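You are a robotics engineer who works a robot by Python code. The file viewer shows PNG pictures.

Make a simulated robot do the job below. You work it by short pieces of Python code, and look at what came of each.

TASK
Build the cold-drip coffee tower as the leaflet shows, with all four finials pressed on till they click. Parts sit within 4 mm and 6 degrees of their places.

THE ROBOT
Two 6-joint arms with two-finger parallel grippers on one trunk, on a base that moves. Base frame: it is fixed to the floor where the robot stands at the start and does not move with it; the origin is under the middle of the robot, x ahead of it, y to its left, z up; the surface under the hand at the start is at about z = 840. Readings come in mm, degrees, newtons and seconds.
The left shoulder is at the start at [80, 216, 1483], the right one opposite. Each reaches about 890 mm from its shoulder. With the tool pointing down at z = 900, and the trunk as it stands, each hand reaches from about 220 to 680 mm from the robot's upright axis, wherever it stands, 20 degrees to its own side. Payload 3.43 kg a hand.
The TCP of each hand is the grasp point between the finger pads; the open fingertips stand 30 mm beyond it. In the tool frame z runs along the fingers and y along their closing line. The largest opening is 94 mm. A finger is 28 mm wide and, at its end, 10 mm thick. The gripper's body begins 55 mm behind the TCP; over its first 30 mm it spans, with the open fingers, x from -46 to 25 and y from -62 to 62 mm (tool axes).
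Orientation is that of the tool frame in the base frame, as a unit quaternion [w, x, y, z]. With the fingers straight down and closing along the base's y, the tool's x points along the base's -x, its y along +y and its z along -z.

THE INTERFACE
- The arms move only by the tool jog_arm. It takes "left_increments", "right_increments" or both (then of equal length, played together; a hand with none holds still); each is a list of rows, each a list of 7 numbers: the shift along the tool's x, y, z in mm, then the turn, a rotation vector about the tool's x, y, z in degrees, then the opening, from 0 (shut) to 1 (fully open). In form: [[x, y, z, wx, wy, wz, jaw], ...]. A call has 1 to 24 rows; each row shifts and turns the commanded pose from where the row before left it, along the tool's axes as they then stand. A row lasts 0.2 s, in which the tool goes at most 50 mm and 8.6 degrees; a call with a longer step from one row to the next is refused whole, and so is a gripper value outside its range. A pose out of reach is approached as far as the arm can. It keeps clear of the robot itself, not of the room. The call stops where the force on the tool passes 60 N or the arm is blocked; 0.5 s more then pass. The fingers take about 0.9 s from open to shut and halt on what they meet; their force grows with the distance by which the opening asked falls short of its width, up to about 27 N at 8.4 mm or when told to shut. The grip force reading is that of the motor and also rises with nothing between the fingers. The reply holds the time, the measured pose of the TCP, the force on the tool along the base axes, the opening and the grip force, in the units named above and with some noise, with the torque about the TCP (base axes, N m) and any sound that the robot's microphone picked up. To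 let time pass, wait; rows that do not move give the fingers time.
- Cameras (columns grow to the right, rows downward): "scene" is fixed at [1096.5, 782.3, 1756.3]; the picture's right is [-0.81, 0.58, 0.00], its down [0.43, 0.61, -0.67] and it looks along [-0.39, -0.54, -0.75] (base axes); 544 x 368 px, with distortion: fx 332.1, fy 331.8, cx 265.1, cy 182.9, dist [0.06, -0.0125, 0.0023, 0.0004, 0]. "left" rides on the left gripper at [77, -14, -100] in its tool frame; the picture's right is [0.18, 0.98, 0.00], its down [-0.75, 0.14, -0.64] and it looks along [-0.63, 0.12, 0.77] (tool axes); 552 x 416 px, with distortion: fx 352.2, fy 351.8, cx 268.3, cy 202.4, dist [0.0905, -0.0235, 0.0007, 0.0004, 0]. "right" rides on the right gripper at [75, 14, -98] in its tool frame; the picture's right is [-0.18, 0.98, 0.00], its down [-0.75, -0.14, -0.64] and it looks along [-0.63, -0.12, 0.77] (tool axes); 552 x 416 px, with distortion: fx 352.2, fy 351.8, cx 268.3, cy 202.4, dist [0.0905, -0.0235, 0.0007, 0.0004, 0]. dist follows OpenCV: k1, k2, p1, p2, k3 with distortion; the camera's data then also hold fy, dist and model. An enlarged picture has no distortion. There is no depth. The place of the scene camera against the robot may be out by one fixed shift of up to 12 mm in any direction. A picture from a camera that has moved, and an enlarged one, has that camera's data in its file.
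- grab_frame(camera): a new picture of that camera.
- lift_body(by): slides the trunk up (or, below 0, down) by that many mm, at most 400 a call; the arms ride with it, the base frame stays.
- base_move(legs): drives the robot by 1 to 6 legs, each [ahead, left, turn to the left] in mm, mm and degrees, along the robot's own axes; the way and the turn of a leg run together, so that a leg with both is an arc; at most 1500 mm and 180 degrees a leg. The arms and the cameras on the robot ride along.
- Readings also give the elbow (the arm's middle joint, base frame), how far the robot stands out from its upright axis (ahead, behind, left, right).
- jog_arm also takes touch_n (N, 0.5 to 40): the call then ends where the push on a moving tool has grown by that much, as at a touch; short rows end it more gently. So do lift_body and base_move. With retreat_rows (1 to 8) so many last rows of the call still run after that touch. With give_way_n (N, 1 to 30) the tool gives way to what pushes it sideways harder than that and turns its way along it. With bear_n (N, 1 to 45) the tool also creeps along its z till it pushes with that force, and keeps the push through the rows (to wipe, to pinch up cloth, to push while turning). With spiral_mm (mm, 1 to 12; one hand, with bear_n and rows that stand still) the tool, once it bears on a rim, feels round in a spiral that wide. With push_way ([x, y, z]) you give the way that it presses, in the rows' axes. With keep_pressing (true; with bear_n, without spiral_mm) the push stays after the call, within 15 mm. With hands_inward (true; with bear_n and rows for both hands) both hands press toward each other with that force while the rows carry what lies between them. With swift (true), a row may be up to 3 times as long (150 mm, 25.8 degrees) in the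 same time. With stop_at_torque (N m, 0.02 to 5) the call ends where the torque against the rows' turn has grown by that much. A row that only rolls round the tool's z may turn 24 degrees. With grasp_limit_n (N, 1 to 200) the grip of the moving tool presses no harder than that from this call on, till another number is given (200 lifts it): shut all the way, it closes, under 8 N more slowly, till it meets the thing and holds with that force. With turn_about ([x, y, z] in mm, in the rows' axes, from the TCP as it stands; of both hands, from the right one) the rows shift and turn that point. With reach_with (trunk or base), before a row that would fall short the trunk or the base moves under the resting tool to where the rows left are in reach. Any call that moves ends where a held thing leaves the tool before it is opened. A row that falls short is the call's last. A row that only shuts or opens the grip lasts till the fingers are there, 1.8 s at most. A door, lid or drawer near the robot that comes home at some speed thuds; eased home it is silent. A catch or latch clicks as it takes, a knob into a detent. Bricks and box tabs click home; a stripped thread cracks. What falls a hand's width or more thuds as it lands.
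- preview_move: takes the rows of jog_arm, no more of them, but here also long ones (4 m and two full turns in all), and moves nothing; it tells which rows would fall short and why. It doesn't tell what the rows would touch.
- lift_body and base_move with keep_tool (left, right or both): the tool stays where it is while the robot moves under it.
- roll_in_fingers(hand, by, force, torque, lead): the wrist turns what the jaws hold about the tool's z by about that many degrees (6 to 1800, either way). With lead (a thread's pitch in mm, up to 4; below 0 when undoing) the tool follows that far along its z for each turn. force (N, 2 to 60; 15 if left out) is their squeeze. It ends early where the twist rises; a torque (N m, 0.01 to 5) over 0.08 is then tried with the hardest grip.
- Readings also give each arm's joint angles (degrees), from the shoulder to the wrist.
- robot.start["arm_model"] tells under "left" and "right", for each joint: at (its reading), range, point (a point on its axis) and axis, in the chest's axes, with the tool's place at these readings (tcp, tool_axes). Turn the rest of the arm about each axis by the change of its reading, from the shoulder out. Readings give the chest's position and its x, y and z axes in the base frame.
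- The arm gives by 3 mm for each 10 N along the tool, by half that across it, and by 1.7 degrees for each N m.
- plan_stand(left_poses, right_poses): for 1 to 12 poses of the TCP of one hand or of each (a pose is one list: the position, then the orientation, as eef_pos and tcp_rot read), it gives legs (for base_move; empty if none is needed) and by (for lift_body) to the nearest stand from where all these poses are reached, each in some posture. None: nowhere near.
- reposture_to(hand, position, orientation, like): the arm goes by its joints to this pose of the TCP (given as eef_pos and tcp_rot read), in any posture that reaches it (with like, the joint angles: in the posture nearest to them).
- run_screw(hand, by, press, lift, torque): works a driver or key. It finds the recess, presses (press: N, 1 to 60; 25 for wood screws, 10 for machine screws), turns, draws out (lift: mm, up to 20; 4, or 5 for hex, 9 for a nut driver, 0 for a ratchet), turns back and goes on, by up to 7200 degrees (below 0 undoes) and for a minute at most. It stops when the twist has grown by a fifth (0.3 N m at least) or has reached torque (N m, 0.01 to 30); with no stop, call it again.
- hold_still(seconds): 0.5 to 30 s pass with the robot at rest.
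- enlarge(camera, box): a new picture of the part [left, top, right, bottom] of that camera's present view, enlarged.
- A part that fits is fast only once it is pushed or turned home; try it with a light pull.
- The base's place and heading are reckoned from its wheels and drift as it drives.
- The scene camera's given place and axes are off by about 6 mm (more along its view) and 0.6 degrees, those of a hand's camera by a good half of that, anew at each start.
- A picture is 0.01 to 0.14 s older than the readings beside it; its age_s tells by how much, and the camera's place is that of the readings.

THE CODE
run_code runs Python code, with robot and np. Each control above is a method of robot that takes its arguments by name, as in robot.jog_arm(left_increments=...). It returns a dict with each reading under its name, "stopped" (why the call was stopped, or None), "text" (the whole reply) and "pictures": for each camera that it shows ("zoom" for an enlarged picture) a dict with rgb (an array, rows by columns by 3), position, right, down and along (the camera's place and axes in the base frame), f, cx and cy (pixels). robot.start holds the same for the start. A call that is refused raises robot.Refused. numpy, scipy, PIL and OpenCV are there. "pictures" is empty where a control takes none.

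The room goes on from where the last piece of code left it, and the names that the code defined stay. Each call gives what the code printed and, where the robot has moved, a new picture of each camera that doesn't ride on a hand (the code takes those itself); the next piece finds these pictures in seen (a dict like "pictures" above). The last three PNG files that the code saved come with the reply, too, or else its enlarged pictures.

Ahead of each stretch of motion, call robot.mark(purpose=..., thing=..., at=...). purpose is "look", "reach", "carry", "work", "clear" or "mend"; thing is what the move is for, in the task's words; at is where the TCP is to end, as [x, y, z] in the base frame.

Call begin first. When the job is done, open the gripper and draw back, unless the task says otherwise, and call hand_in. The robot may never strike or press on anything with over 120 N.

Request:
begin()

```text
The code runs in /workdir/runs/start0.
time: 0.0
left_eef_pos: [441.3, 253.7, 999.5]
left_tcp_rot: [0.0, -0.001, 1.0, 0.001]
left_contact_force: [-0.2, 0.1, -0.2]
left_torque: [-0.04, 0.0, 0.01]
left_finger_gap: 94.3
left_finger_force: 0.1
left_joint angles: [5.8, 2.7, 0.0, 109.0, 0.0, -111.6, -5.8]
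left_elbow: [134.6, 219.4, 1121.7]
right_eef_pos: [574.7, -277.5, 1071.5]
right_tcp_rot: [-0.001, -0.001, 1.0, 0.001]
right_contact_force: [-0.5, -0.2, -0.4]
right_torque: [0.02, 0.02, -0.01]
right_finger_gap: 94.1
right_finger_force: 0.1
right_joint angles: [7.1, 26.6, 0.0, 88.6, 0.0, -115.1, -7.1]
right_elbow: [275.5, -239.5, 1174.8]
trunk travel left (down, up): [-814.0, 26.0]
robot x, y, heading: [1.6, -1.1, -0.1]
stands out: [621.0, 332.0, 314.0, 339.0]
chest position: [0.1, 0.3, 1482.6]
chest axes: [[1.0, 0.0, -0.0002], [0.0, 1.0, 0.0], [0.0002, 0.0, 1.0]]
at 0 s; pictures: scene
```

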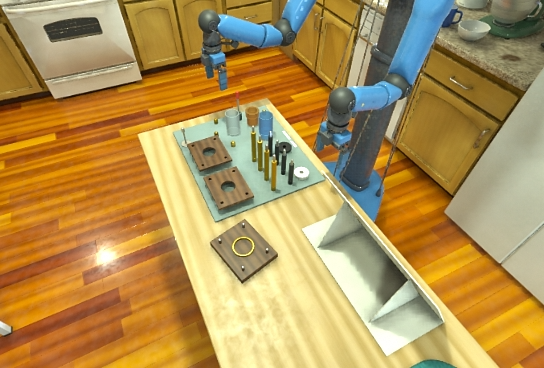

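```python
from PIL import Image
import json
def save(p,name):
    Image.fromarray(p['rgb']).save(name)
print(robot.start.keys())
print(robot.start['arm_model'])
z=robot.enlarge(camera='scene',box=[160,85,340,225]); 
p=z['pictures']['zoom']; print({k:v for k,v in p.items() if k!='rgb'}, p['rgb'].shape)
save(p,'z0.png')
l=robot.grab_frame(camera='left'); r=robot.grab_frame(camera='right')
save(l['pictures']['left'],'l0.png'); save(r['pictures']['right'],'r0.png')
print(l['text'])
print({k:v for k,v in l['pictures']['left'].items() if k!='rgb'})
```

```text
dict_keys(['stopped', 'text', 'time', 'left_eef_pos', 'left_tcp_rot', 'left_contact_force', 'left_torque', 'left_finger_gap', 'left_finger_force', 'left_joint angles', 'left_elbow', 'right_eef_pos', 'right_tcp_rot', 'right_contact_force', 'right_torque', 'right_finger_gap', 'right_finger_force', 'right_joint angles', 'right_elbow', 'trunk travel left (down, up)', 'robot x, y, heading', 'stands out', 'chest position', 'chest axes', 'pictures', 'arm_model'])
{'left': {'at': [5.78, 2.69, 0.0, 108.96, -0.01, -111.63, -5.81], 'range': [[-107.0, 107.0], [-66.0, 124.0], [0.0, 0.0], [2.0, 147.0], [-164.0, 164.0], [-115.0, 115.0], [-172.0, 172.0]], 'point': [[79.6, 215.6, 102.1], [79.7, 215.6, 0.2], [84.8, 216.2, -108.4], [133.4, 221.1, -360.1], [241.0, 232.0, -357.0], [440.7, 252.2, -277.2], [440.7, 252.2, -347.2]], 'axis': [[-0.0002, 0.0, 1.0], [0.1008, -0.9949, 0.0], [0.0, 0.0, 0.0], [0.1008, -0.9949, 0.0], [-0.9247, -0.0937, -0.3691], [0.1009, -0.9949, -0.0002], [-0.0004, -0.0002, 1.0]], 'slides': [False, False, False, False, False, False, False], 'tcp': [440.7, 252.3, -482.2], 'tool_axes': [[-1.0, 0.0004, -0.0004], [0.0004, 1.0, 0.0002], [0.0004, 0.0002, -1.0]]}, 'right': {'at': [7.07, 26.57, 0.0, 88.55, 0.0, -115.13, -7.06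], 'range': [[-107.0, 107.0], [-66.0, 124.0], [0.0, 0.0], [2.0, 147.0], [-164.0, 164.0], [-115.0, 115.0], [-172.0, 172.0]], 'point': [[79.6, -215.6, 102.1], [79.7, -215.6, 0.2], [127.9, -221.6, -97.0], [273.5, -239.6, -307.3], [380.4, -252.9, -297.7], [574.4, -276.9, -205.9], [574.4, -277.0, -275.9]], 'axis': [[0.0002, 0.0, -1.0], [-0.123, -0.9924, 0.0], [0.0, 0.0, 0.0], [-0.123, -0.9924, 0.0], [0.8984, -0.1114, 0.4248], [-0.1231, -0.9924, 0.0001], [0.0001, -0.0001, -1.0]], 'slides': [False, False, False, False, False, False, False], 'tcp': [574.4, -277.0, -410.9], 'tool_axes': [[-1.0, 0.0001, -0.0001], [0.0001, 1.0, -0.0001], [0.0001, -0.0001, -1.0]]}}
{'position': array([1096.5,  782.3, 1756.3]), 'right': array([-0.8145,  0.5802,  0.    ]), 'down': array([ 0.4331,  0.608 , -0.6654]), 'along': array([-0.386 , -0.542 , -0.7465]), 'f': 882.3, 'cx': 311.6, 'cy': 259.3, 'age_s': 0.106} (371, 544, 3)
taken
{'position': array([ 364. ,  238.9, 1098.5]), 'right': array([-1.855e-01,  9.827e-01,  1.000e-04]), 'down': array([0.7536, 0.1421, 0.6418]), 'along': array([ 0.6308,  0.119 , -0.7668]), 'f': 352.2, 'cx': 268.3, 'cy': 202.4, 'fy': 351.8, 'dist': array([ 0.0905, -0.0235,  0.0007,  0.0004,  0.    ]), 'model': 'radial', 'age_s': 0.04}
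at 0 s; pictures: z0.png, l0.png, r0.png
```

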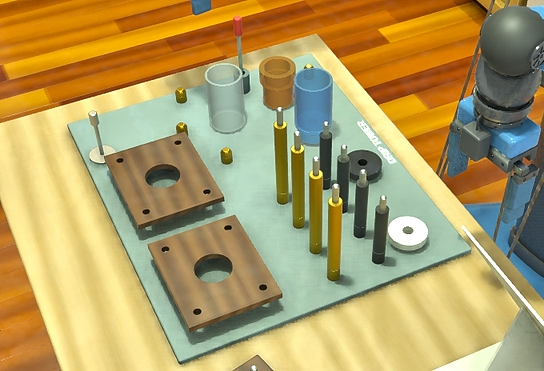

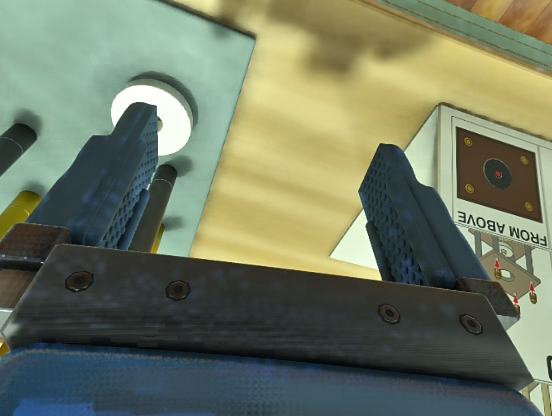

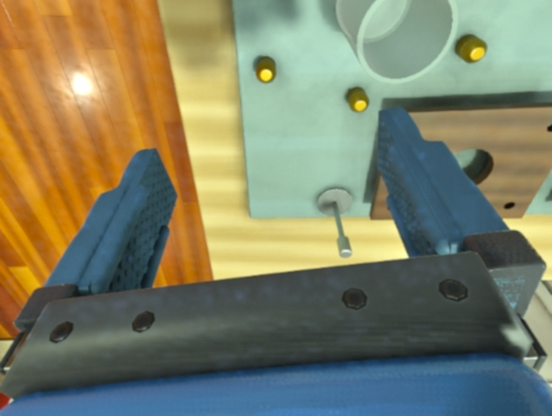

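```python
z=robot.enlarge(camera='scene',box=[280,160,470,368]); save(z['pictures']['zoom'],'z1.png')
z=robot.enlarge(camera='scene',box=[195,205,295,290]); save(z['pictures']['zoom'],'z2.png')
z=robot.enlarge(camera='left',box=[372,90,552,330]); save(z['pictures']['zoom'],'z3.png'); print(z['pictures']['zoom']['rgb'].shape)
```

```text
(417, 552, 3)
at 0 s; pictures: z1.png, z2.png, z3.png
```

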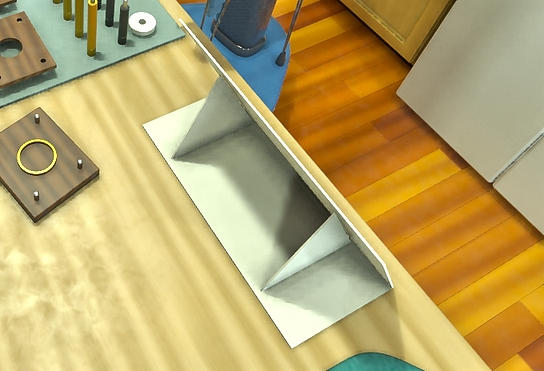

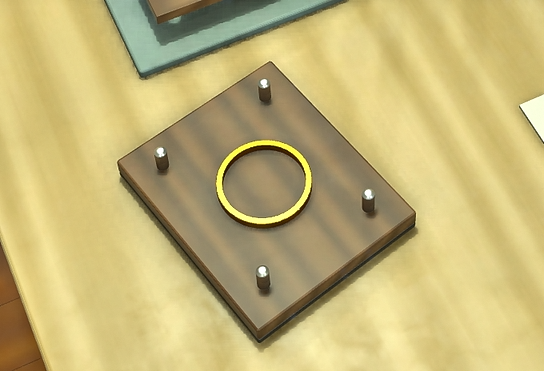

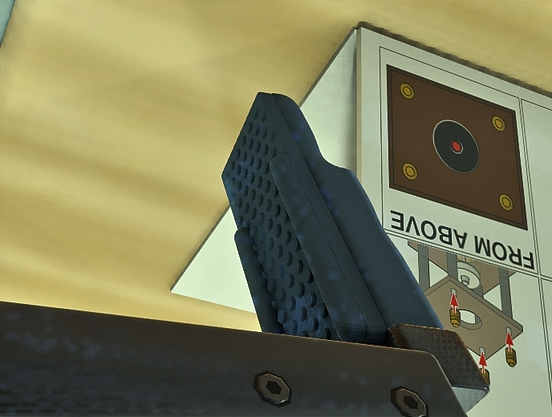

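```python
import cv2
from scipy.spatial.transform import Rotation as R
def ray(p,u,v):
    fx=p['f']; fy=p.get('fy',fx)
    if 'dist' in p and p['dist'] is not None:
        K=np.array([[fx,0,p['cx']],[0,fy,p['cy']],[0,0,1.]])
        xy=cv2.undistortPoints(np.array([[[u,v]]],float),K,np.array(p['dist'],float))[0,0]
    else: xy=np.array([(u-p['cx'])/fx,(v-p['cy'])/fy])
    d=xy[0]*np.array(p['right'])+xy[1]*np.array(p['down'])+np.array(p['along'])
    return np.array(p['position'],float), d/np.linalg.norm(d)
def onz(p,u,v,z):
    o,d=ray(p,u,v); return o+d*(z-o[2])/d[2]
def proj(p,X):
    X=np.atleast_2d(np.array(X,float))-np.array(p['position'])
    c=np.stack([X@np.array(p['right']),X@np.array(p['down']),X@np.array(p['along'])],1)
    x=c[:,0]/c[:,2]; y=c[:,1]/c[:,2]
    if 'dist' in p and p['dist'] is not None:
        k1,k2,p1,p2,k3=p['dist']; r2=x*x+y*y; f=1+k1*r2+k2*r2**2+k3*r2**3
        x,y=x*f+2*p1*x*y+p2*(r2+2*x*x), y*f+p1*(r2+2*y*y)+2*p2*x*y
    return np.stack([p['f']*x+p['cx'],p.get('fy',p['f'])*y+p['cy']],1)
def tri(obs):
    A=np.zeros((3,3));b=np.zeros(3)
    rs=[ray(*o) for o in obs]
    for o,d in rs:
        M=np.eye(3)-np.outer(d,d);A+=M;b+=M@o
    X=np.linalg.solve(A,b)
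    return X,[float(np.linalg.norm(np.cross(X-o,d))) for o,d in rs]
np.set_printoptions(precision=1,suppress=True,linewidth=160)
def zoom(cam,box,name=None):
    p=robot.enlarge(camera=cam,box=box)['pictures']['zoom']
    if name: save(p,name)
    return p
Z1=zoom('scene',[280,160,470,368]); Z2=zoom('scene',[195,205,295,290]); Z0=zoom('scene',[160,85,340,225])
L0=l['pictures']['left']; R0=r['pictures']['right']
for n,uv in dict(a=(143,124),b=(292,348),c=(392,288)).items(): print(n,onz(Z1,*uv,840))
print('leaflet corner L', onz(L0,440,103,840), onz(L0,329,257,840))
print('top corner', tri([(Z1,180,20),(L0,440,300)]))
for uv in [(271,62),(118,162),(259,332),(415,213)]: print('base',onz(Z2,*uv,855))
for uv in [(68,124),(180,362),(470,250),(313,53)]: print('mat',onz(Z0,*uv,843))
print(onz(L0,256,35,843),onz(R0,250,218,843))
for uv in [(265,105),(161,170),(263,290),(369,212),(264,186)]: print('pins',onz(Z2,*uv,855))
for uv in [(334,278),(316,250),(298,225),(282,202),(378,262),(360,235),(342,209),(325,184)]: print('posts',onz(Z0,*uv,843))
```

```text
a [640.6 350.4 840. ]
b [710.4 760.6 840. ]
c [525.  791.3 840. ]
leaflet corner L [455.7 388.7 840. ] [640.9 358.7 840. ]
top corner (array([509.5, 320.1, 999. ]), [31.094824119914286, 31.09482411991424])
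base [778.  219.7 855. ]
base [914.5 229.4 855. ]
base [902.5 396.  855. ]
base [766.6 385.  855. ]
mat [ 774.  -344.9  843. ]
mat [859.2 164.  843. ]
mat [433.5 233.6 843. ]
mat [ 341.4 -273.7  843. ]
[432.2 243.4 843. ] [ 787.6 -341.1  843. ]
pins [802.7 249.5 855. ]
pins [892.8 252.9 855. ]
pins [884.1 372.5 855. ]
pins [792.2 365.9 855. ]
pins [840.3 306.2 855. ]
posts [619.2 164.6 843. ]
posts [609.1 108.6 843. ]
posts [601.9  54.1 843. ]
posts [594.2   1.9 843. ]
posts [552.4 176.5 843. ]
posts [541.4 121.4 843. ]
posts [531.   64.8 843. ]
posts [520.    7.6 843. ]
at 0 s; pictures: 008_zoom.png, 009_zoom.png, 010_zoom.png
```

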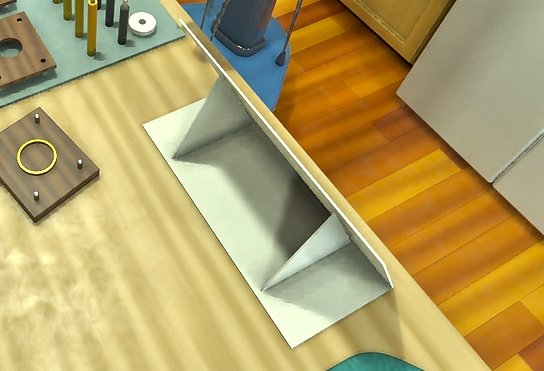

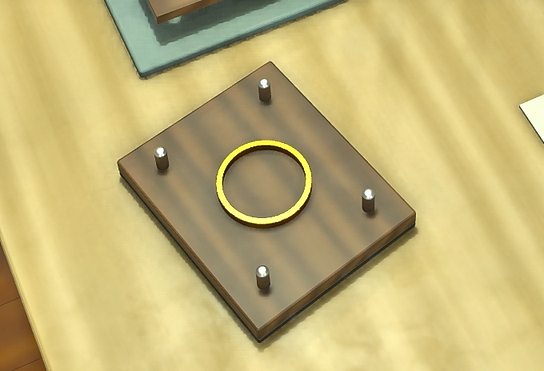

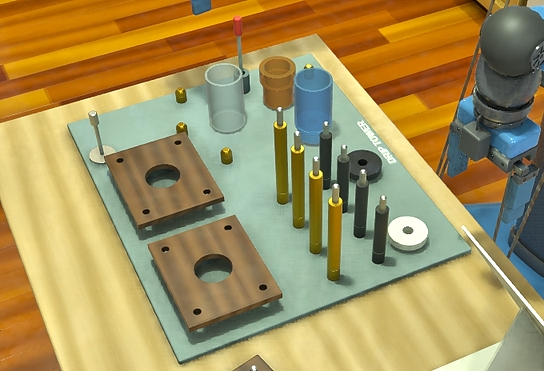

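```python
def onplane(p,u,v,P,n):
    o,d=ray(p,u,v); n=np.array(n,float); return o+d*((np.array(P)-o)@n)/(d@n)
e=np.array([0.169,0.985,0])
print(onplane(Z1,180,21,[456,384,840],e), onplane(Z1,385,265,[525,791,840],e))
A=zoom('scene',[205,90,295,150],'a.png')
B=zoom('scene',[235,120,325,200],'b.png')
C=zoom('scene',[300,90,460,240],'c.png')
S0=robot.start['pictures']['scene']
for uv in [(138,134),(270,98),(205,368),(490,368)]: print('table',onz(S0,*uv,840))
```

```text
[ 602.2  358.9 1094.4] [ 655.3  768.6 1074.1]
table [ 898.4 -419.5  840. ]
table [ 288.3 -312.2  840. ]
table [1092.3  523.8  840. ]
table [527.5 916.3 840. ]
at 0 s; pictures: a.png, b.png, c.png
```

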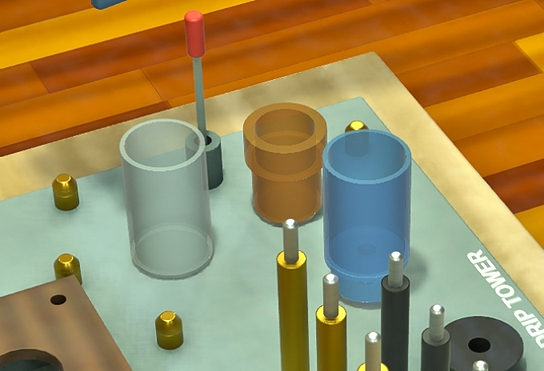

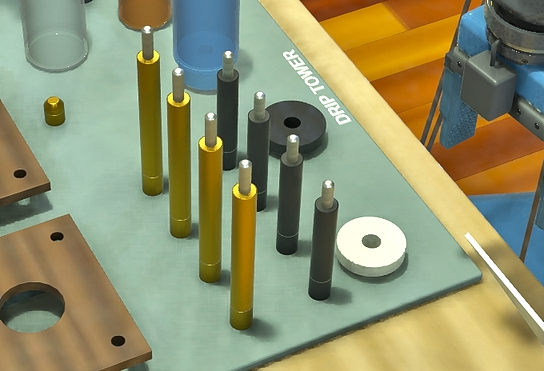

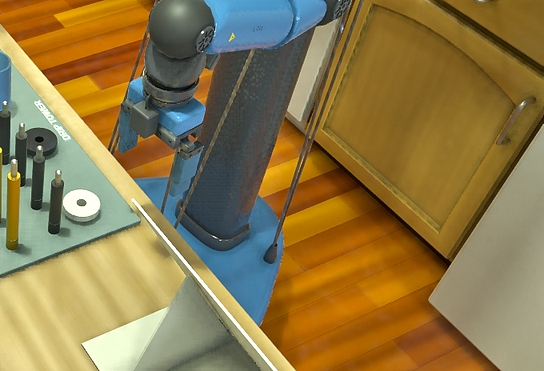

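```python
from scipy.optimize import least_squares, minimize
AM=robot.start['arm_model']
def q2R(q): return R.from_quat([q[1],q[2],q[3],q[0]]).as_matrix()
def R2q(M):
    q=R.from_matrix(M).as_quat(); return [float(q[3]),float(q[0]),float(q[1]),float(q[2])]
def rv(v): return R.from_rotvec(np.radians(np.array(v,float))).as_matrix()
def Rz(a): return rv([0,0,a])
def Ry(a): return rv([0,a,0])
def Rx(a): return rv([a,0,0])
DOWN=np.array([[-1,0,0],[0,1,0],[0,0,-1.]])
def ori(yaw=0,tilt=0,roll=0):
    "tilt>0: fingers point forward (along yaw) ; roll about tool z"
    return Rz(yaw)@Ry(-tilt)@DOWN@Rz(roll)
def fk(hand,q,pts=False):
    m=AM[hand]; M=np.eye(3); t=np.zeros(3); P=[]
    for i in range(7):
        a=np.array(m['axis'][i]); p=np.array(m['point'][i])
        P.append(M@p+t)
        if i==2: continue
        Ri=rv(a/np.linalg.norm(a)*(q[i]-m['at'][i]))
        t=t+M@(p-Ri@p); M=M@Ri
    out=(M@np.array(m['tcp'])+t, M@np.array(m['tool_axes']).T)
    return out+(np.array(P),) if pts else out
def ik(hand,pos,Rm,chest,head=0,q0=None):
    m=AM[hand]; idx=[0,1,3,4,5,6]; C=Rz(head)
    pl=C.T@(np.array(pos)-np.array(chest)); Rl=C.T@Rm
    q=np.array(m['at'] if q0 is None else q0,float); rg=np.array(m['range'])[idx]
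    def f(x):
        q[idx]=x; p,M=fk(hand,q)
        return np.r_[p-pl, 200*R.from_matrix(M.T@Rl).as_rotvec()]
    s=least_squares(f,np.clip(q[idx],rg[:,0]+.01,rg[:,1]-.01),bounds=(rg[:,0],rg[:,1]),max_nfev=60)
    q[idx]=s.x; P=fk(hand,q,True)[2]@C.T+np.array(chest)
    return q.copy(), float(np.linalg.norm(s.fun)), P
CAM={'left':(np.array([77,-14,-100.]),np.array([[0.18,0.98,0],[-0.75,0.14,-0.64],[-0.63,0.12,0.77]])),
     'right':(np.array([75,14,-98.]),np.array([[-0.18,0.98,0],[-0.75,-0.14,-0.64],[-0.63,-0.12,0.77]]))}
for h,p in (('left',L0),('right',R0)):
    M=q2R(robot.start[h+'_tcp_rot']); t=np.array(robot.start[h+'_eef_pos'])
    CAM[h]=(M.T@(p['position']-t), np.array([M.T@p['right'],M.T@p['down'],M.T@p['along']]))
    print(CAM[h][0]); print(np.round(CAM[h][1],4).tolist())
def vcam(hand,pos,M):
    c,ax=CAM[hand]; d=dict(L0); d.pop('rgb')
    d.update(position=np.array(pos)+M@c,right=M@ax[0],down=M@ax[1],along=M@ax[2]); return d
mask=np.zeros((416,552),np.uint8)
cv2.fillPoly(mask,[np.array([(0,416),(0,240),(30,215),(90,138),(130,100),(160,105),(160,190),(150,250),(382,280),(358,190),(380,142),(405,148),(440,190),(490,280),(520,310),(535,416)])],1)
LC=np.array([[456,389,840],[525,791,840],[665,768,1087],[598,362,1090.]])
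G=np.array([LC[0]+(LC[1]-LC[0])*a+(LC[3]-LC[0])*b for a in np.linspace(0,1,9) for b in np.linspace(0,1,7)])
def vis(pos,M):
    uv=proj(vcam('left',pos,M),G); ok=(uv[:,0]>2)&(uv[:,0]<550)&(uv[:,1]>2)&(uv[:,1]<414)
    u=np.clip(uv.astype(int),0,[551,415]); return (ok&(mask[u[:,1],u[:,0]]==0)).mean()
rng=np.random.default_rng(0); res=[]
p0=np.array(robot.start['left_eef_pos'])
for i in range(30000):
    pos=rng.uniform([200,200,1000],[480,650,1350]); a=rng.uniform([-20,10,-40],[60,80,40])
    v=vis(pos,ori(*a))
    if v>0.95: res.append((v,np.linalg.norm(pos-p0),pos,a))
res.sort(key=lambda r:(-round(r[0],2),r[1]))
print(len(res))
for r_ in res[:14]: 
    q,e_,P=ik('left',r_[2],ori(*r_[3]),[0,0,1483]); print(round(r_[0],2),round(r_[1]),r_[2],r_[3],q,round(e_,1))
```

```text
[ 77.3 -14.4 -99. ]
[[0.1835, 0.9831, 0.0019], [-0.7539, 0.1419, -0.6415], [-0.631, 0.1162, 0.767]]
[ 75.6  14.3 -96.6]
[[-0.1864, 0.9825, 0.0022], [-0.7523, -0.1413, -0.6436], [-0.632, -0.1216, 0.7654]]
code5:49: RuntimeWarning: invalid value encountered in cast
  u=np.clip(uv.astype(int),0,[551,415]); return (ok&(mask[u[:,1],u[:,0]]==0)).mean()
124
1.0 65 [ 465.8  205.1 1034.8] [ 51.3  50.  -16.5] [-24.8  -5.7   0.  110.9 -48.  -89.5  85.9] 0.0
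1.0 149 [ 425.3  208.8 1140.7] [ 43.1  39.3 -29.2] [ -20.8   -5.1    0.   136.1  -36.6 -107.3   74.5] 0.0
1.0 194 [ 254.   205.8 1009.3] [52.2 56.2 34.5] [ -64.2  -31.5    0.   122.5  -53.6 -112.2   70. ] 0.0
1.0 236 [ 246.4  292.4 1127.6] [48.5 40.2 33.2] [-28.8 -41.    0.  147.  -46.4 -96.3  36.2] 43.1
1.0 248 [ 201.6  229.5 1057.8] [35.8 48.5  2.9] [ -86.3  -48.5    0.   141.6  -43.7 -115.   107.7] 7.0
1.0 249 [ 216.9  229.9 1105.7] [45.9 46.9 29.1] [ -66.   -42.8    0.   147.   -49.2 -115.    64.9] 14.3
1.0 283 [ 226.1  222.1 1180. ] [48.2 36.1 22.1] [ -51.7  -32.3    0.   147.   -52.1 -115.    55.1] 83.0
1.0 364 [ 307.7  313.3 1332.6] [59.4 15.2 38. ] [  -3.4    2.4    0.   147.   -51.8 -115.   -12.1] 172.4
1.0 375 [ 230.9  247.7 1310. ] [39.9 23.6 16.6] [ -35.4  -13.2    0.   147.   -66.6 -115.    21.2] 195.0
1.0 376 [ 202.7  233.5 1289.5] [39.  28.7 17.3] [ -50.8  -24.6    0.   147.   -67.7 -115.    39.7] 187.5
1.0 386 [ 224.7  219.6 1317.6] [ 16.7  28.2 -36.6] [ -56.3  -14.8    0.   147.   -73.2 -115.    71. ] 202.5
1.0 391 [ 200.6  226.9 1306.7] [33.2 21.2  1.8] [ -48.2  -21.2    0.   147.   -64.  -115.    47.2] 214.7
0.98 99 [ 398.1  229.5 1085.6] [54.8 39.8  4. ] [ -21.   -11.4    0.   130.5  -39.8 -103.7   56.7] 0.0
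0.98 101 [ 398.8  200.3 1073.4] [ 44.1  51.4 -14.5] [-31.8 -17.    0.  127.3 -49.3 -92.2  80.1] 0.0
at 0 s; pictures: none, as the robot has not moved
```

```python
from scipy.spatial.transform import Slerp
ST=dict(robot.start); JAW={'left':1.0,'right':1.0}
def upd(r):
    for k,v in r.items():
        if k!='pictures': ST[k]=v
    return r
def pose(h): return np.array(ST[h+'_eef_pos'],float), q2R(ST[h+'_tcp_rot'])
def brief(r,h):
    p,M=pose(h)
    snd=[l for l in r['text'].split('\n') if any(w in l.lower() for w in ('sound','click','thud','heard','stop','short','spiral','sank','touch'))]
    print(h,'t',r.get('time'),'pos',p,'F',r.get(h+'_contact_force'),'T',r.get(h+'_torque'),'gap',r.get(h+'_finger_gap'),'gf',r.get(h+'_finger_force'),'q',r.get(h+'_joint angles'),'| stopped:',r['stopped'],snd)
def dense(p0,M0,j0,wps,blend):
    P=[np.array(p0,float)];Ms=[M0];J=[j0]
    for w in wps:
        P.append(np.array(w[0],float) if w[0] is not None else P[-1]); Ms.append(w[1] if len(w)>1 and w[1] is not None else Ms[-1]); J.append(w[2] if len(w)>2 and w[2] is not None else J[-1])
    pts=[];rots=[];js=[]
    for i in range(len(P)-1):
        dr=R.from_matrix(Ms[i].T@Ms[i+1]).as_rotvec()
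        n=max(2,int(max(np.linalg.norm(P[i+1]-P[i]),np.degrees(np.linalg.norm(dr))*5.8)))
        for s in np.linspace(0,1,n,endpoint=False):
            pts.append(P[i]+(P[i+1]-P[i])*s); rots.append(Ms[i]@R.from_rotvec(dr*s).as_matrix()); js.append(J[i]+(J[i+1]-J[i])*s)
    pts.append(P[-1]);rots.append(Ms[-1]);js.append(J[-1])
    pts=np.array(pts); n=len(pts)
    if blend>0 and len(wps)>1:
        o=pts.copy()
        for i in range(n):
            k=min(int(blend),i,n-1-i); o[i]=pts[i-k:i+k+1].mean(0)
        pts=o
    return pts,R.from_matrix(np.array(rots)),np.array(js)
def plan(h,wps,v=45,vend=12,v0=15,acc=14,blend=20,w=8.3,start=None):
    p0,M0=pose(h) if start is None else start
    pts,rots,js=dense(p0,M0,JAW[h],wps,blend)
    ds=np.maximum(np.linalg.norm(np.diff(pts,axis=0),axis=1),np.degrees((rots[:-1].inv()*rots[1:]).magnitude())*v/w)+1e-6
    s=np.r_[0,np.cumsum(ds)]; L=s[-1]
    n=1
    while True:
        st=np.array([min(v,v0+acc*i,vend+acc*(n-1-i)) for i in range(n)],float)
        if st.sum()>=L: break
        n+=1
    ss=np.cumsum(st)*L/st.sum(); ss[-1]=L
    sl=Slerp(s,rots)
    return [(np.array([np.interp(x,s,pts[:,k]) for k in range(3)]),sl(min(x,L)).as_matrix(),float(np.interp(x,s,js))) for x in ss],(p0,M0)
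def torows(seq,st):
    p,M=st; rows=[]
    for q,N,j in seq:
        rows.append([float(x) for x in np.r_[M.T@(q-p),np.degrees(R.from_matrix(M.T@N).as_rotvec()),min(1,max(0,j))]]); p,M=q,N
    return rows
def go(h,wps,v=45,vend=12,v0=15,acc=14,blend=20,w=8.3,quiet=False,check=True,**kw):
    seq,st=plan(h,wps,v,vend,v0,acc,blend,w); rows=torows(seq,st)
    k=int(np.ceil(len(rows)/24)); m=int(np.ceil(len(rows)/k))
    for i in range(0,len(rows),m):
        ch=rows[i:i+m]
        r=upd(robot.jog_arm(**{h+'_increments':ch},**kw)); JAW[h]=ch[-1][6]
        if r['stopped']: break
    if not quiet:
        brief(r,h); p,M=pose(h); print('   err',p-seq[-1][0],np.degrees(R.from_matrix(M@seq[-1][1].T).as_rotvec()),'rows',len(rows))
    return r
def prev(h,wps,**k):
    seq,st=plan(h,wps,**k); rows=torows(seq,st)
    if len(rows)>24:
        idx=np.unique(np.linspace(0,len(seq)-1,24).round().astype(int)); rows=torows([seq[i] for i in idx],st)
    print(robot.preview_move(**{h+'_increments':rows})['text'])
def grab(h,name=None):
    p=robot.grab_frame(camera=h)['pictures'][h]
    if name: save(p,name)
    return p
T=np.array([410,215,1075.]); M=ori(50,45,-10)
print(vis(T,M))
prev('left',[(T,M)])
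robot.mark(purpose='look',thing='leaflet',at=T.tolist())
r=go('left',[(T,M)]); print(r['text'])
L1=grab('left'); Image.fromarray(L1['rgb'][::-1,::-1]).resize((1104,832),Image.LANCZOS).save('l1.png')
```

```text
0.9682539682539683
every row is in reach
left t 2.9 pos [ 410.7  214.  1076.8] F [0.9, 0.2, 0.5] T [-0.03, -0.01, 0.02] gap 94.3 gf 0.1 q [-25.5, -12.6, 0.0, 127.4, -43.6, -97.6, 72.5] | stopped: None []
   err [ 0.7 -1.   1.8] [-0.1 -0.1 -0.3] rows 12
time: 2.9
left_eef_pos: [410.7, 214.0, 1076.8]
left_tcp_rot: [0.36, -0.46, 0.801, 0.129]
left_contact_force: [0.9, 0.2, 0.5]
left_torque: [-0.03, -0.01, 0.02]
left_finger_gap: 94.3
left_finger_force: 0.1
left_joint angles: [-25.5, -12.6, 0.0, 127.4, -43.6, -97.6, 72.5]
left_elbow: [42.2, 239.5, 1119.4]
right_eef_pos: [574.8, -277.5, 1071.2]
right_tcp_rot: [-0.001, -0.001, 1.0, 0.001]
right_contact_force: [0.3, -0.1, 0.3]
right_torque: [-0.02, 0.0, -0.02]
right_finger_gap: 94.1
right_finger_force: 0.0
right_joint angles: [7.1, 26.6, 0.0, 88.4, 0.0, -115.1, -7.1]
right_elbow: [275.5, -239.5, 1174.8]
left joints allow a turn about the tool's z of: [240.0, -100.0]
trunk travel left (down, up): [-814.0, 26.0]
robot x, y, heading: [1.6, -1.1, -0.1]
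stands out: [621.0, 332.0, 309.0, 339.0]
chest position: [-0.0, 0.3, 1482.6]
chest axes: [[1.0, 0.0, -0.0001], [0.0, 1.0, 0.0], [0.0001, 0.0, 1.0]]
at 3 s; pictures: scene, l1.png
```

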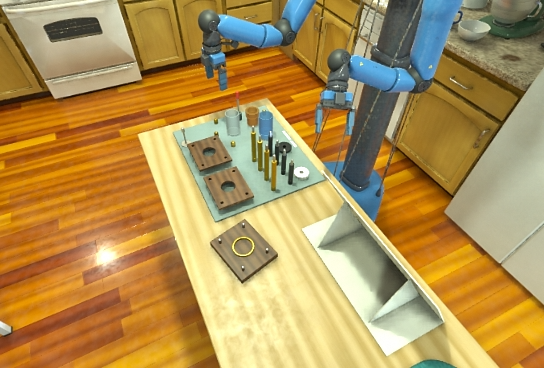

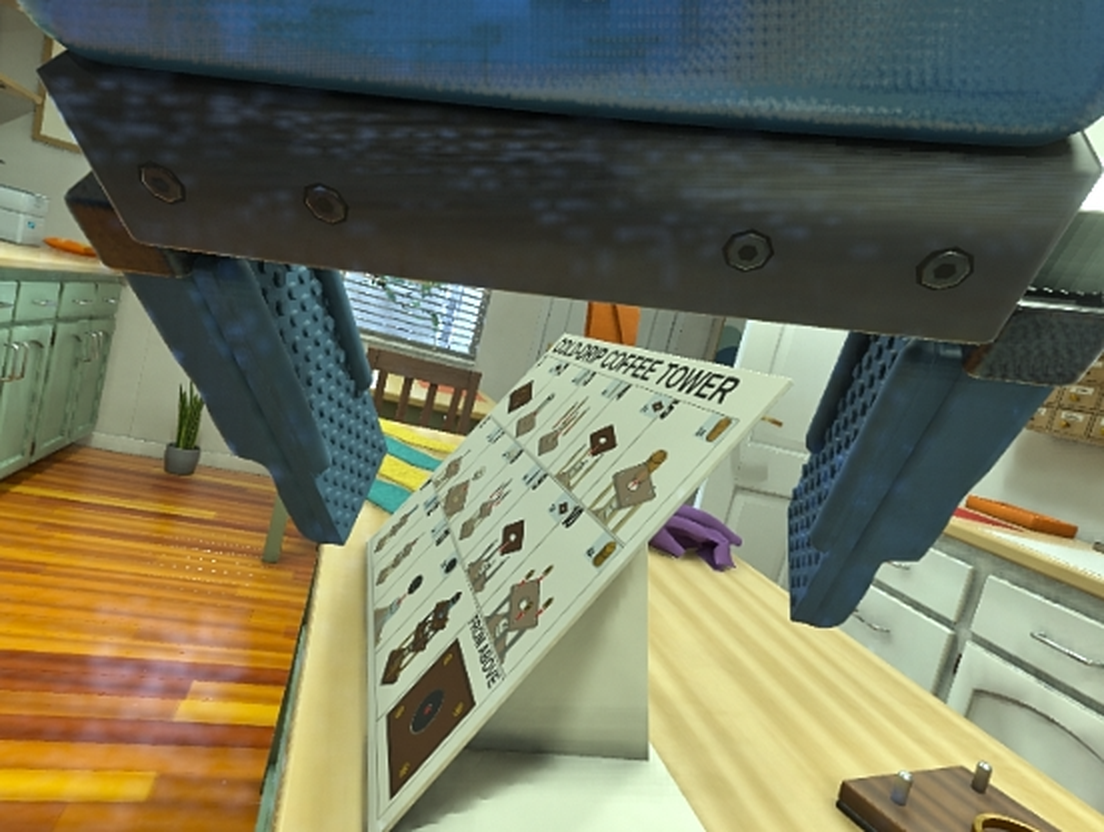

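```python
def mosaic(cam,boxes,P0,ex,ey,W,H,res):
    "P0 top-left, ex right, ey down (unit), res px/mm"
    w,h=int(W*res),int(H*res)
    gx,gy=np.meshgrid(np.arange(w)/res,np.arange(h)/res)
    X=P0+gx.reshape(-1,1)*ex+gy.reshape(-1,1)*ey
    out=np.zeros((h,w,3),float); wt=np.zeros((h,w))
    for b in boxes:
        p=zoom(cam,b) if not isinstance(b,dict) else b
        uv=proj(p,X).reshape(h,w,2).astype(np.float32); hh,ww=p['rgb'].shape[:2]
        im=cv2.remap(p['rgb'],uv[...,0],uv[...,1],cv2.INTER_CUBIC)
        m=np.clip(np.minimum(np.minimum(uv[...,0]-2,ww-3-uv[...,0]),np.minimum(uv[...,1]-2,hh-3-uv[...,1])),0,30)
        out+=im*m[...,None]; wt+=m
    return (out/np.maximum(wt,1e-6)[...,None]).astype(np.uint8)
def fl(u,v): return (551.5-u/2,415.5-v/2)
bl=onz(L1,*fl(366,545),840); tl=onplane(L1,*fl(562,334),[525,791,840],e); tr=onplane(L1,*fl(793,381),[456,389,840],e)
print(bl,tl,tr)
boxes=[[u,v,u+92,v+69] for u in (150,215,280) for v in (0,48,96,144,190)]
ZL=[zoom('left',b) for b in boxes]
br=np.array([456,389,840.]); ex=-e; ey=(br-tr); Hh=np.linalg.norm(ey); ey/=Hh
im=mosaic('left',ZL,tr-ex*430-ey*10,ex,ey,440,Hh+20,3.6)
Image.fromarray(im).save('leaf.png')
```

```text
[523.6 804.8 840. ] [ 660.9  767.7 1099.2] [ 598.4  364.6 1102.8]
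at 3 s; pictures: leaf.png
```

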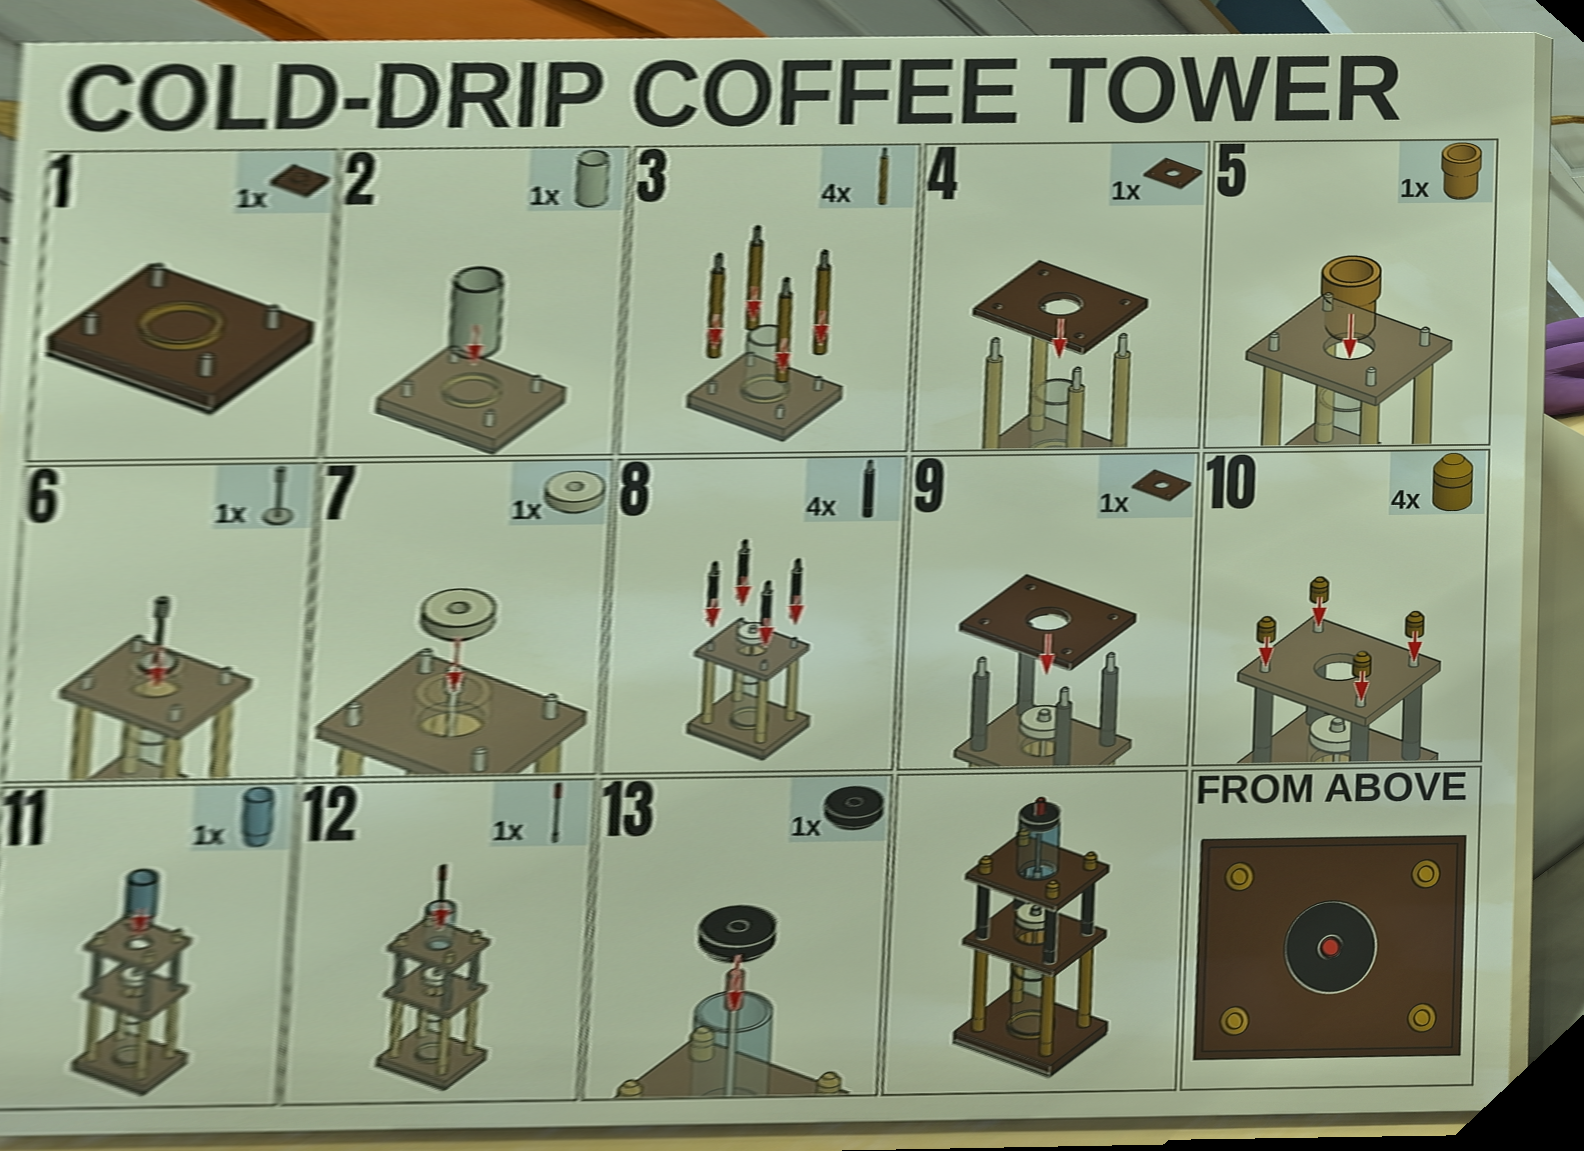

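```python
im=mosaic('left',ZL,tr-ex*445-ey*10,ex,ey,455,Hh+20,7)
print(im.shape)
Image.fromarray(im[260:1520,1280:3100]).save('leafa.png')
Image.fromarray(im[880:2180,60:1880]).save('leafb.png')
Image.fromarray(im[1460:2180,1800:3050]).save('leafc.png')
```

```text
(2239, 3185, 3)
at 3 s; pictures: leafa.png, leafb.png, leafc.png
```

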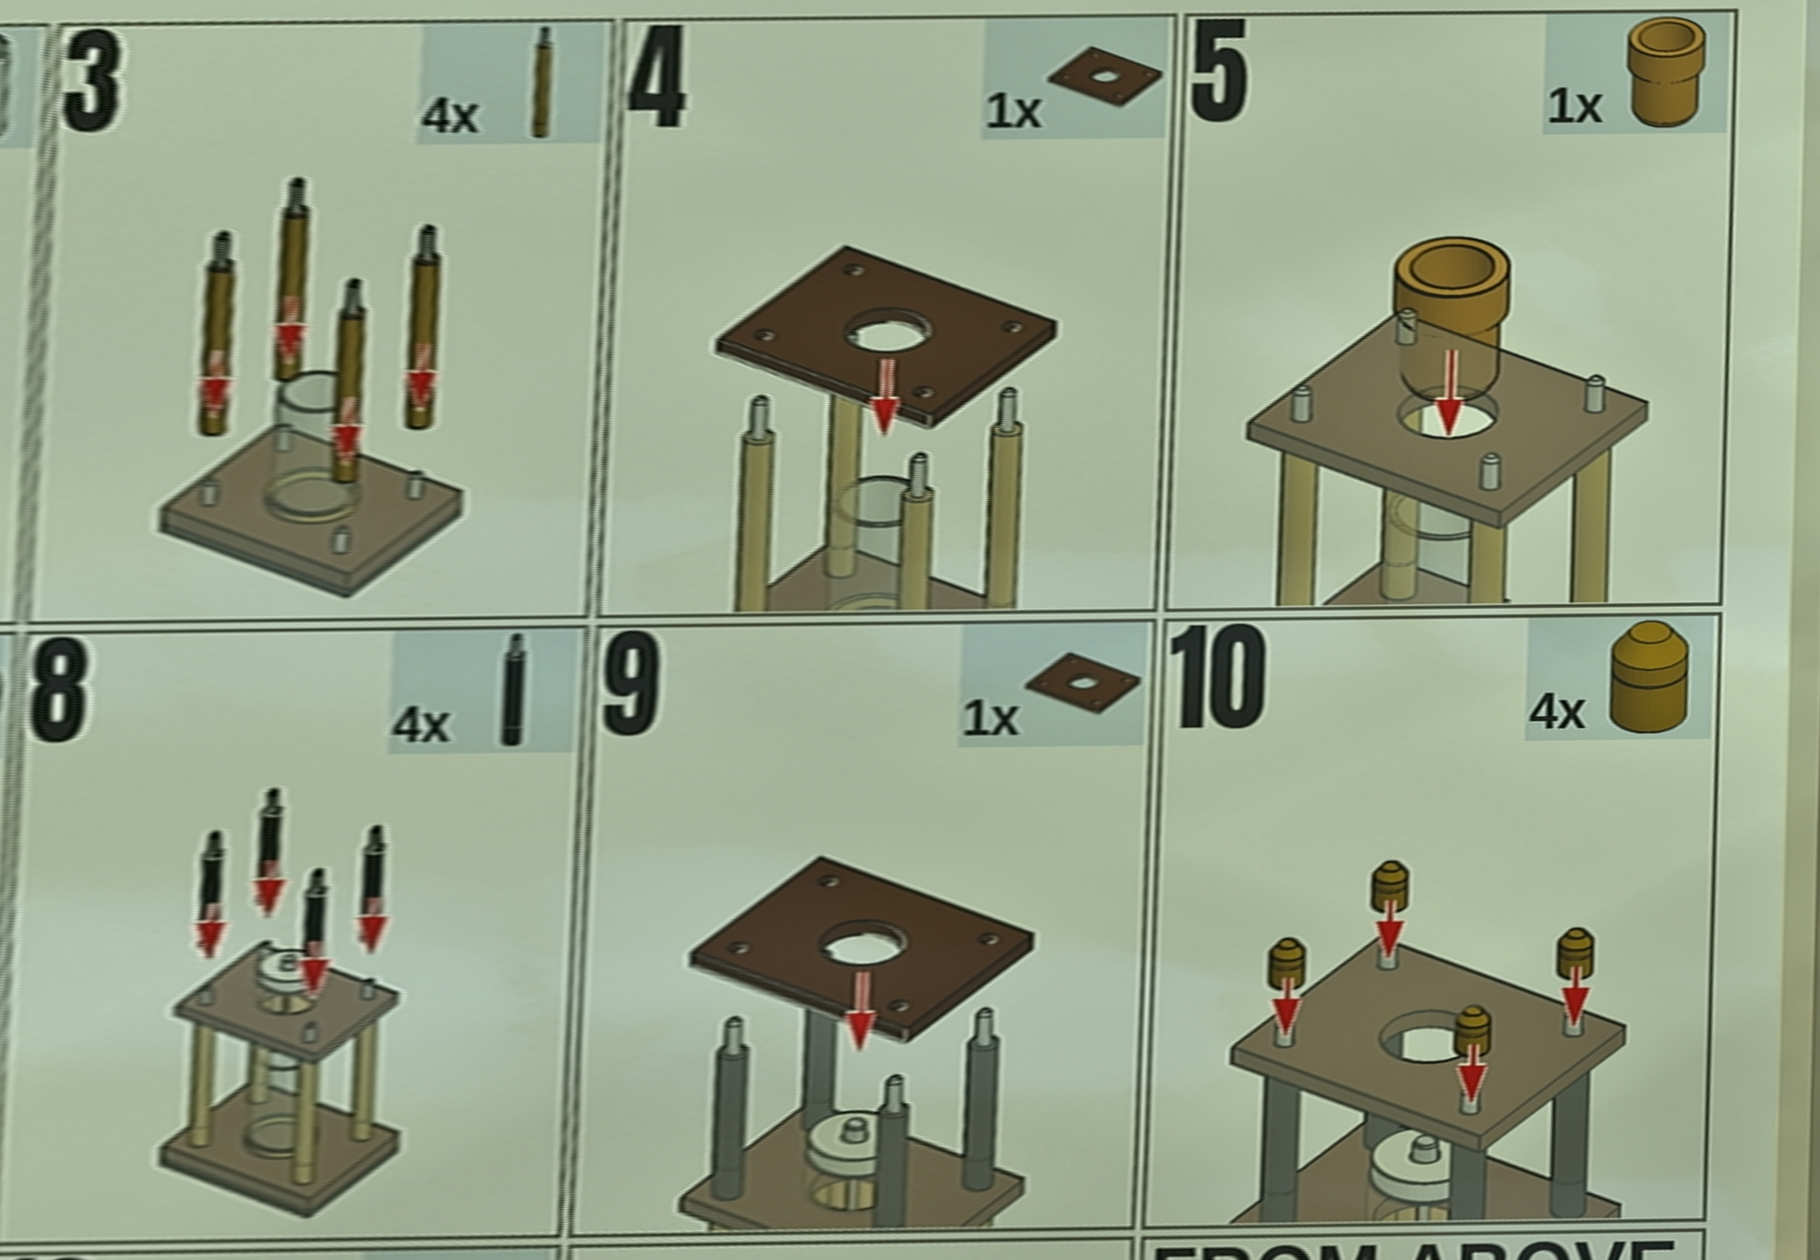

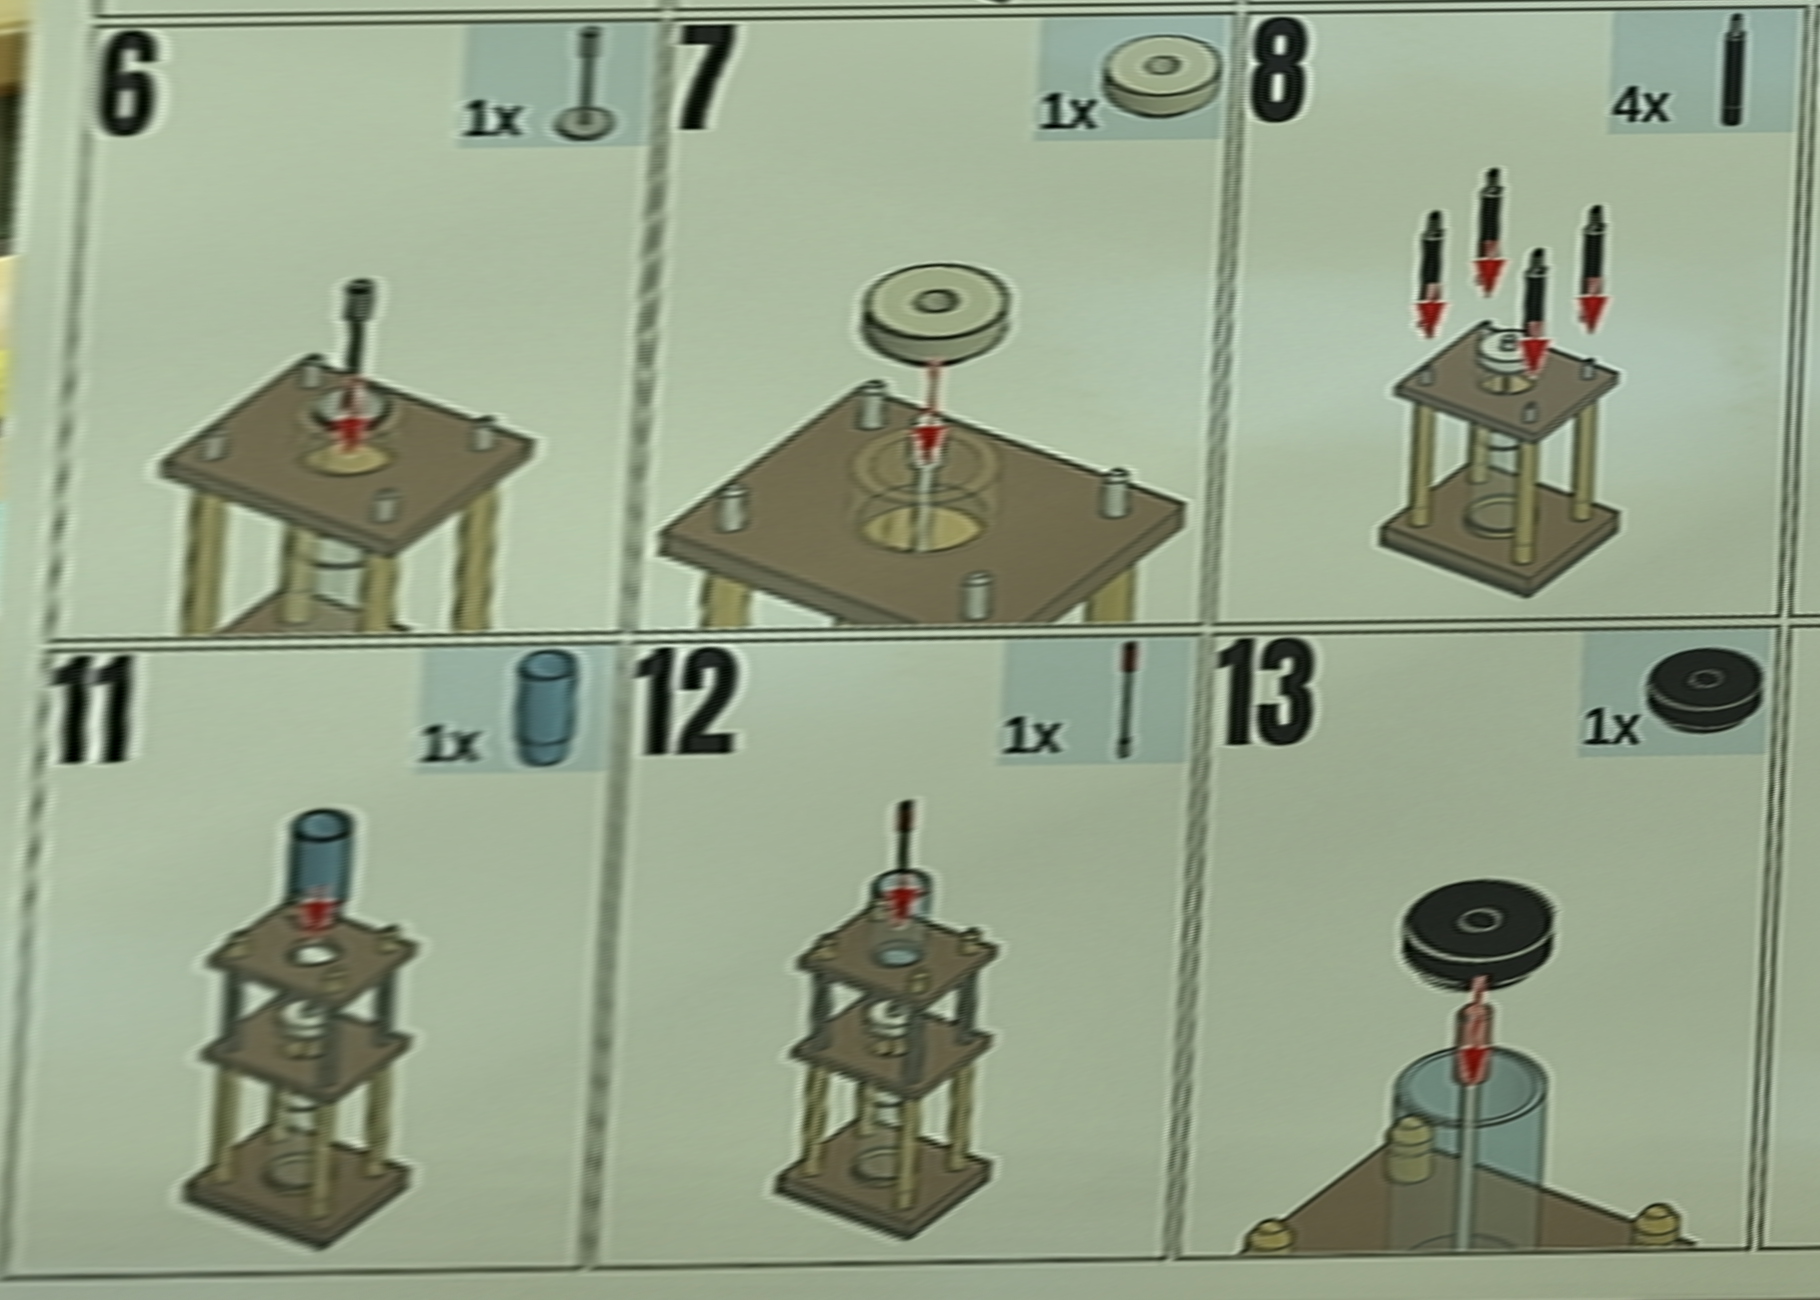

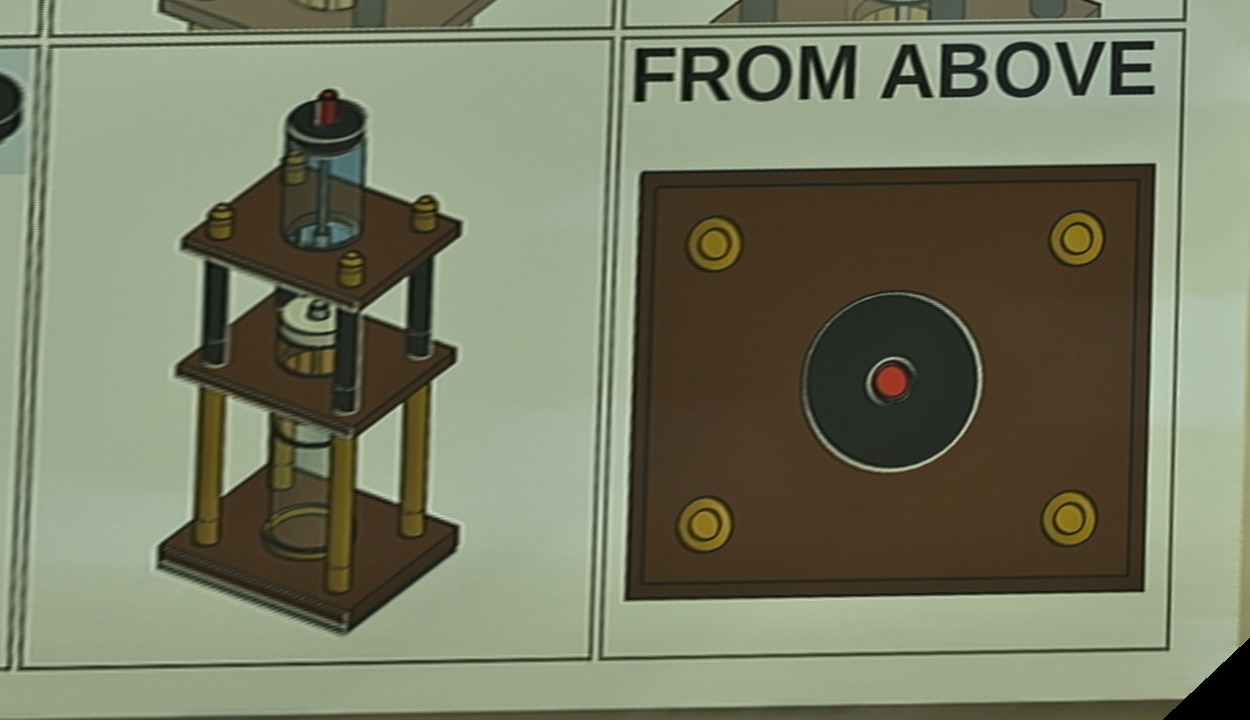

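```python
def up(p,name,k=2,flip=False):
    a=p['rgb'][::-1,::-1] if flip else p['rgb']
    Image.fromarray(a).resize((a.shape[1]*k,a.shape[0]*k),Image.BICUBIC).save(name)
D=zoom('scene',[168,120,258,181]); up(D,'a.png')
E=zoom('scene',[190,158,280,219]); up(E,'b.png')
up(A,'c.png')
```

```text
at 3 s; pictures: a.png, b.png, c.png
```

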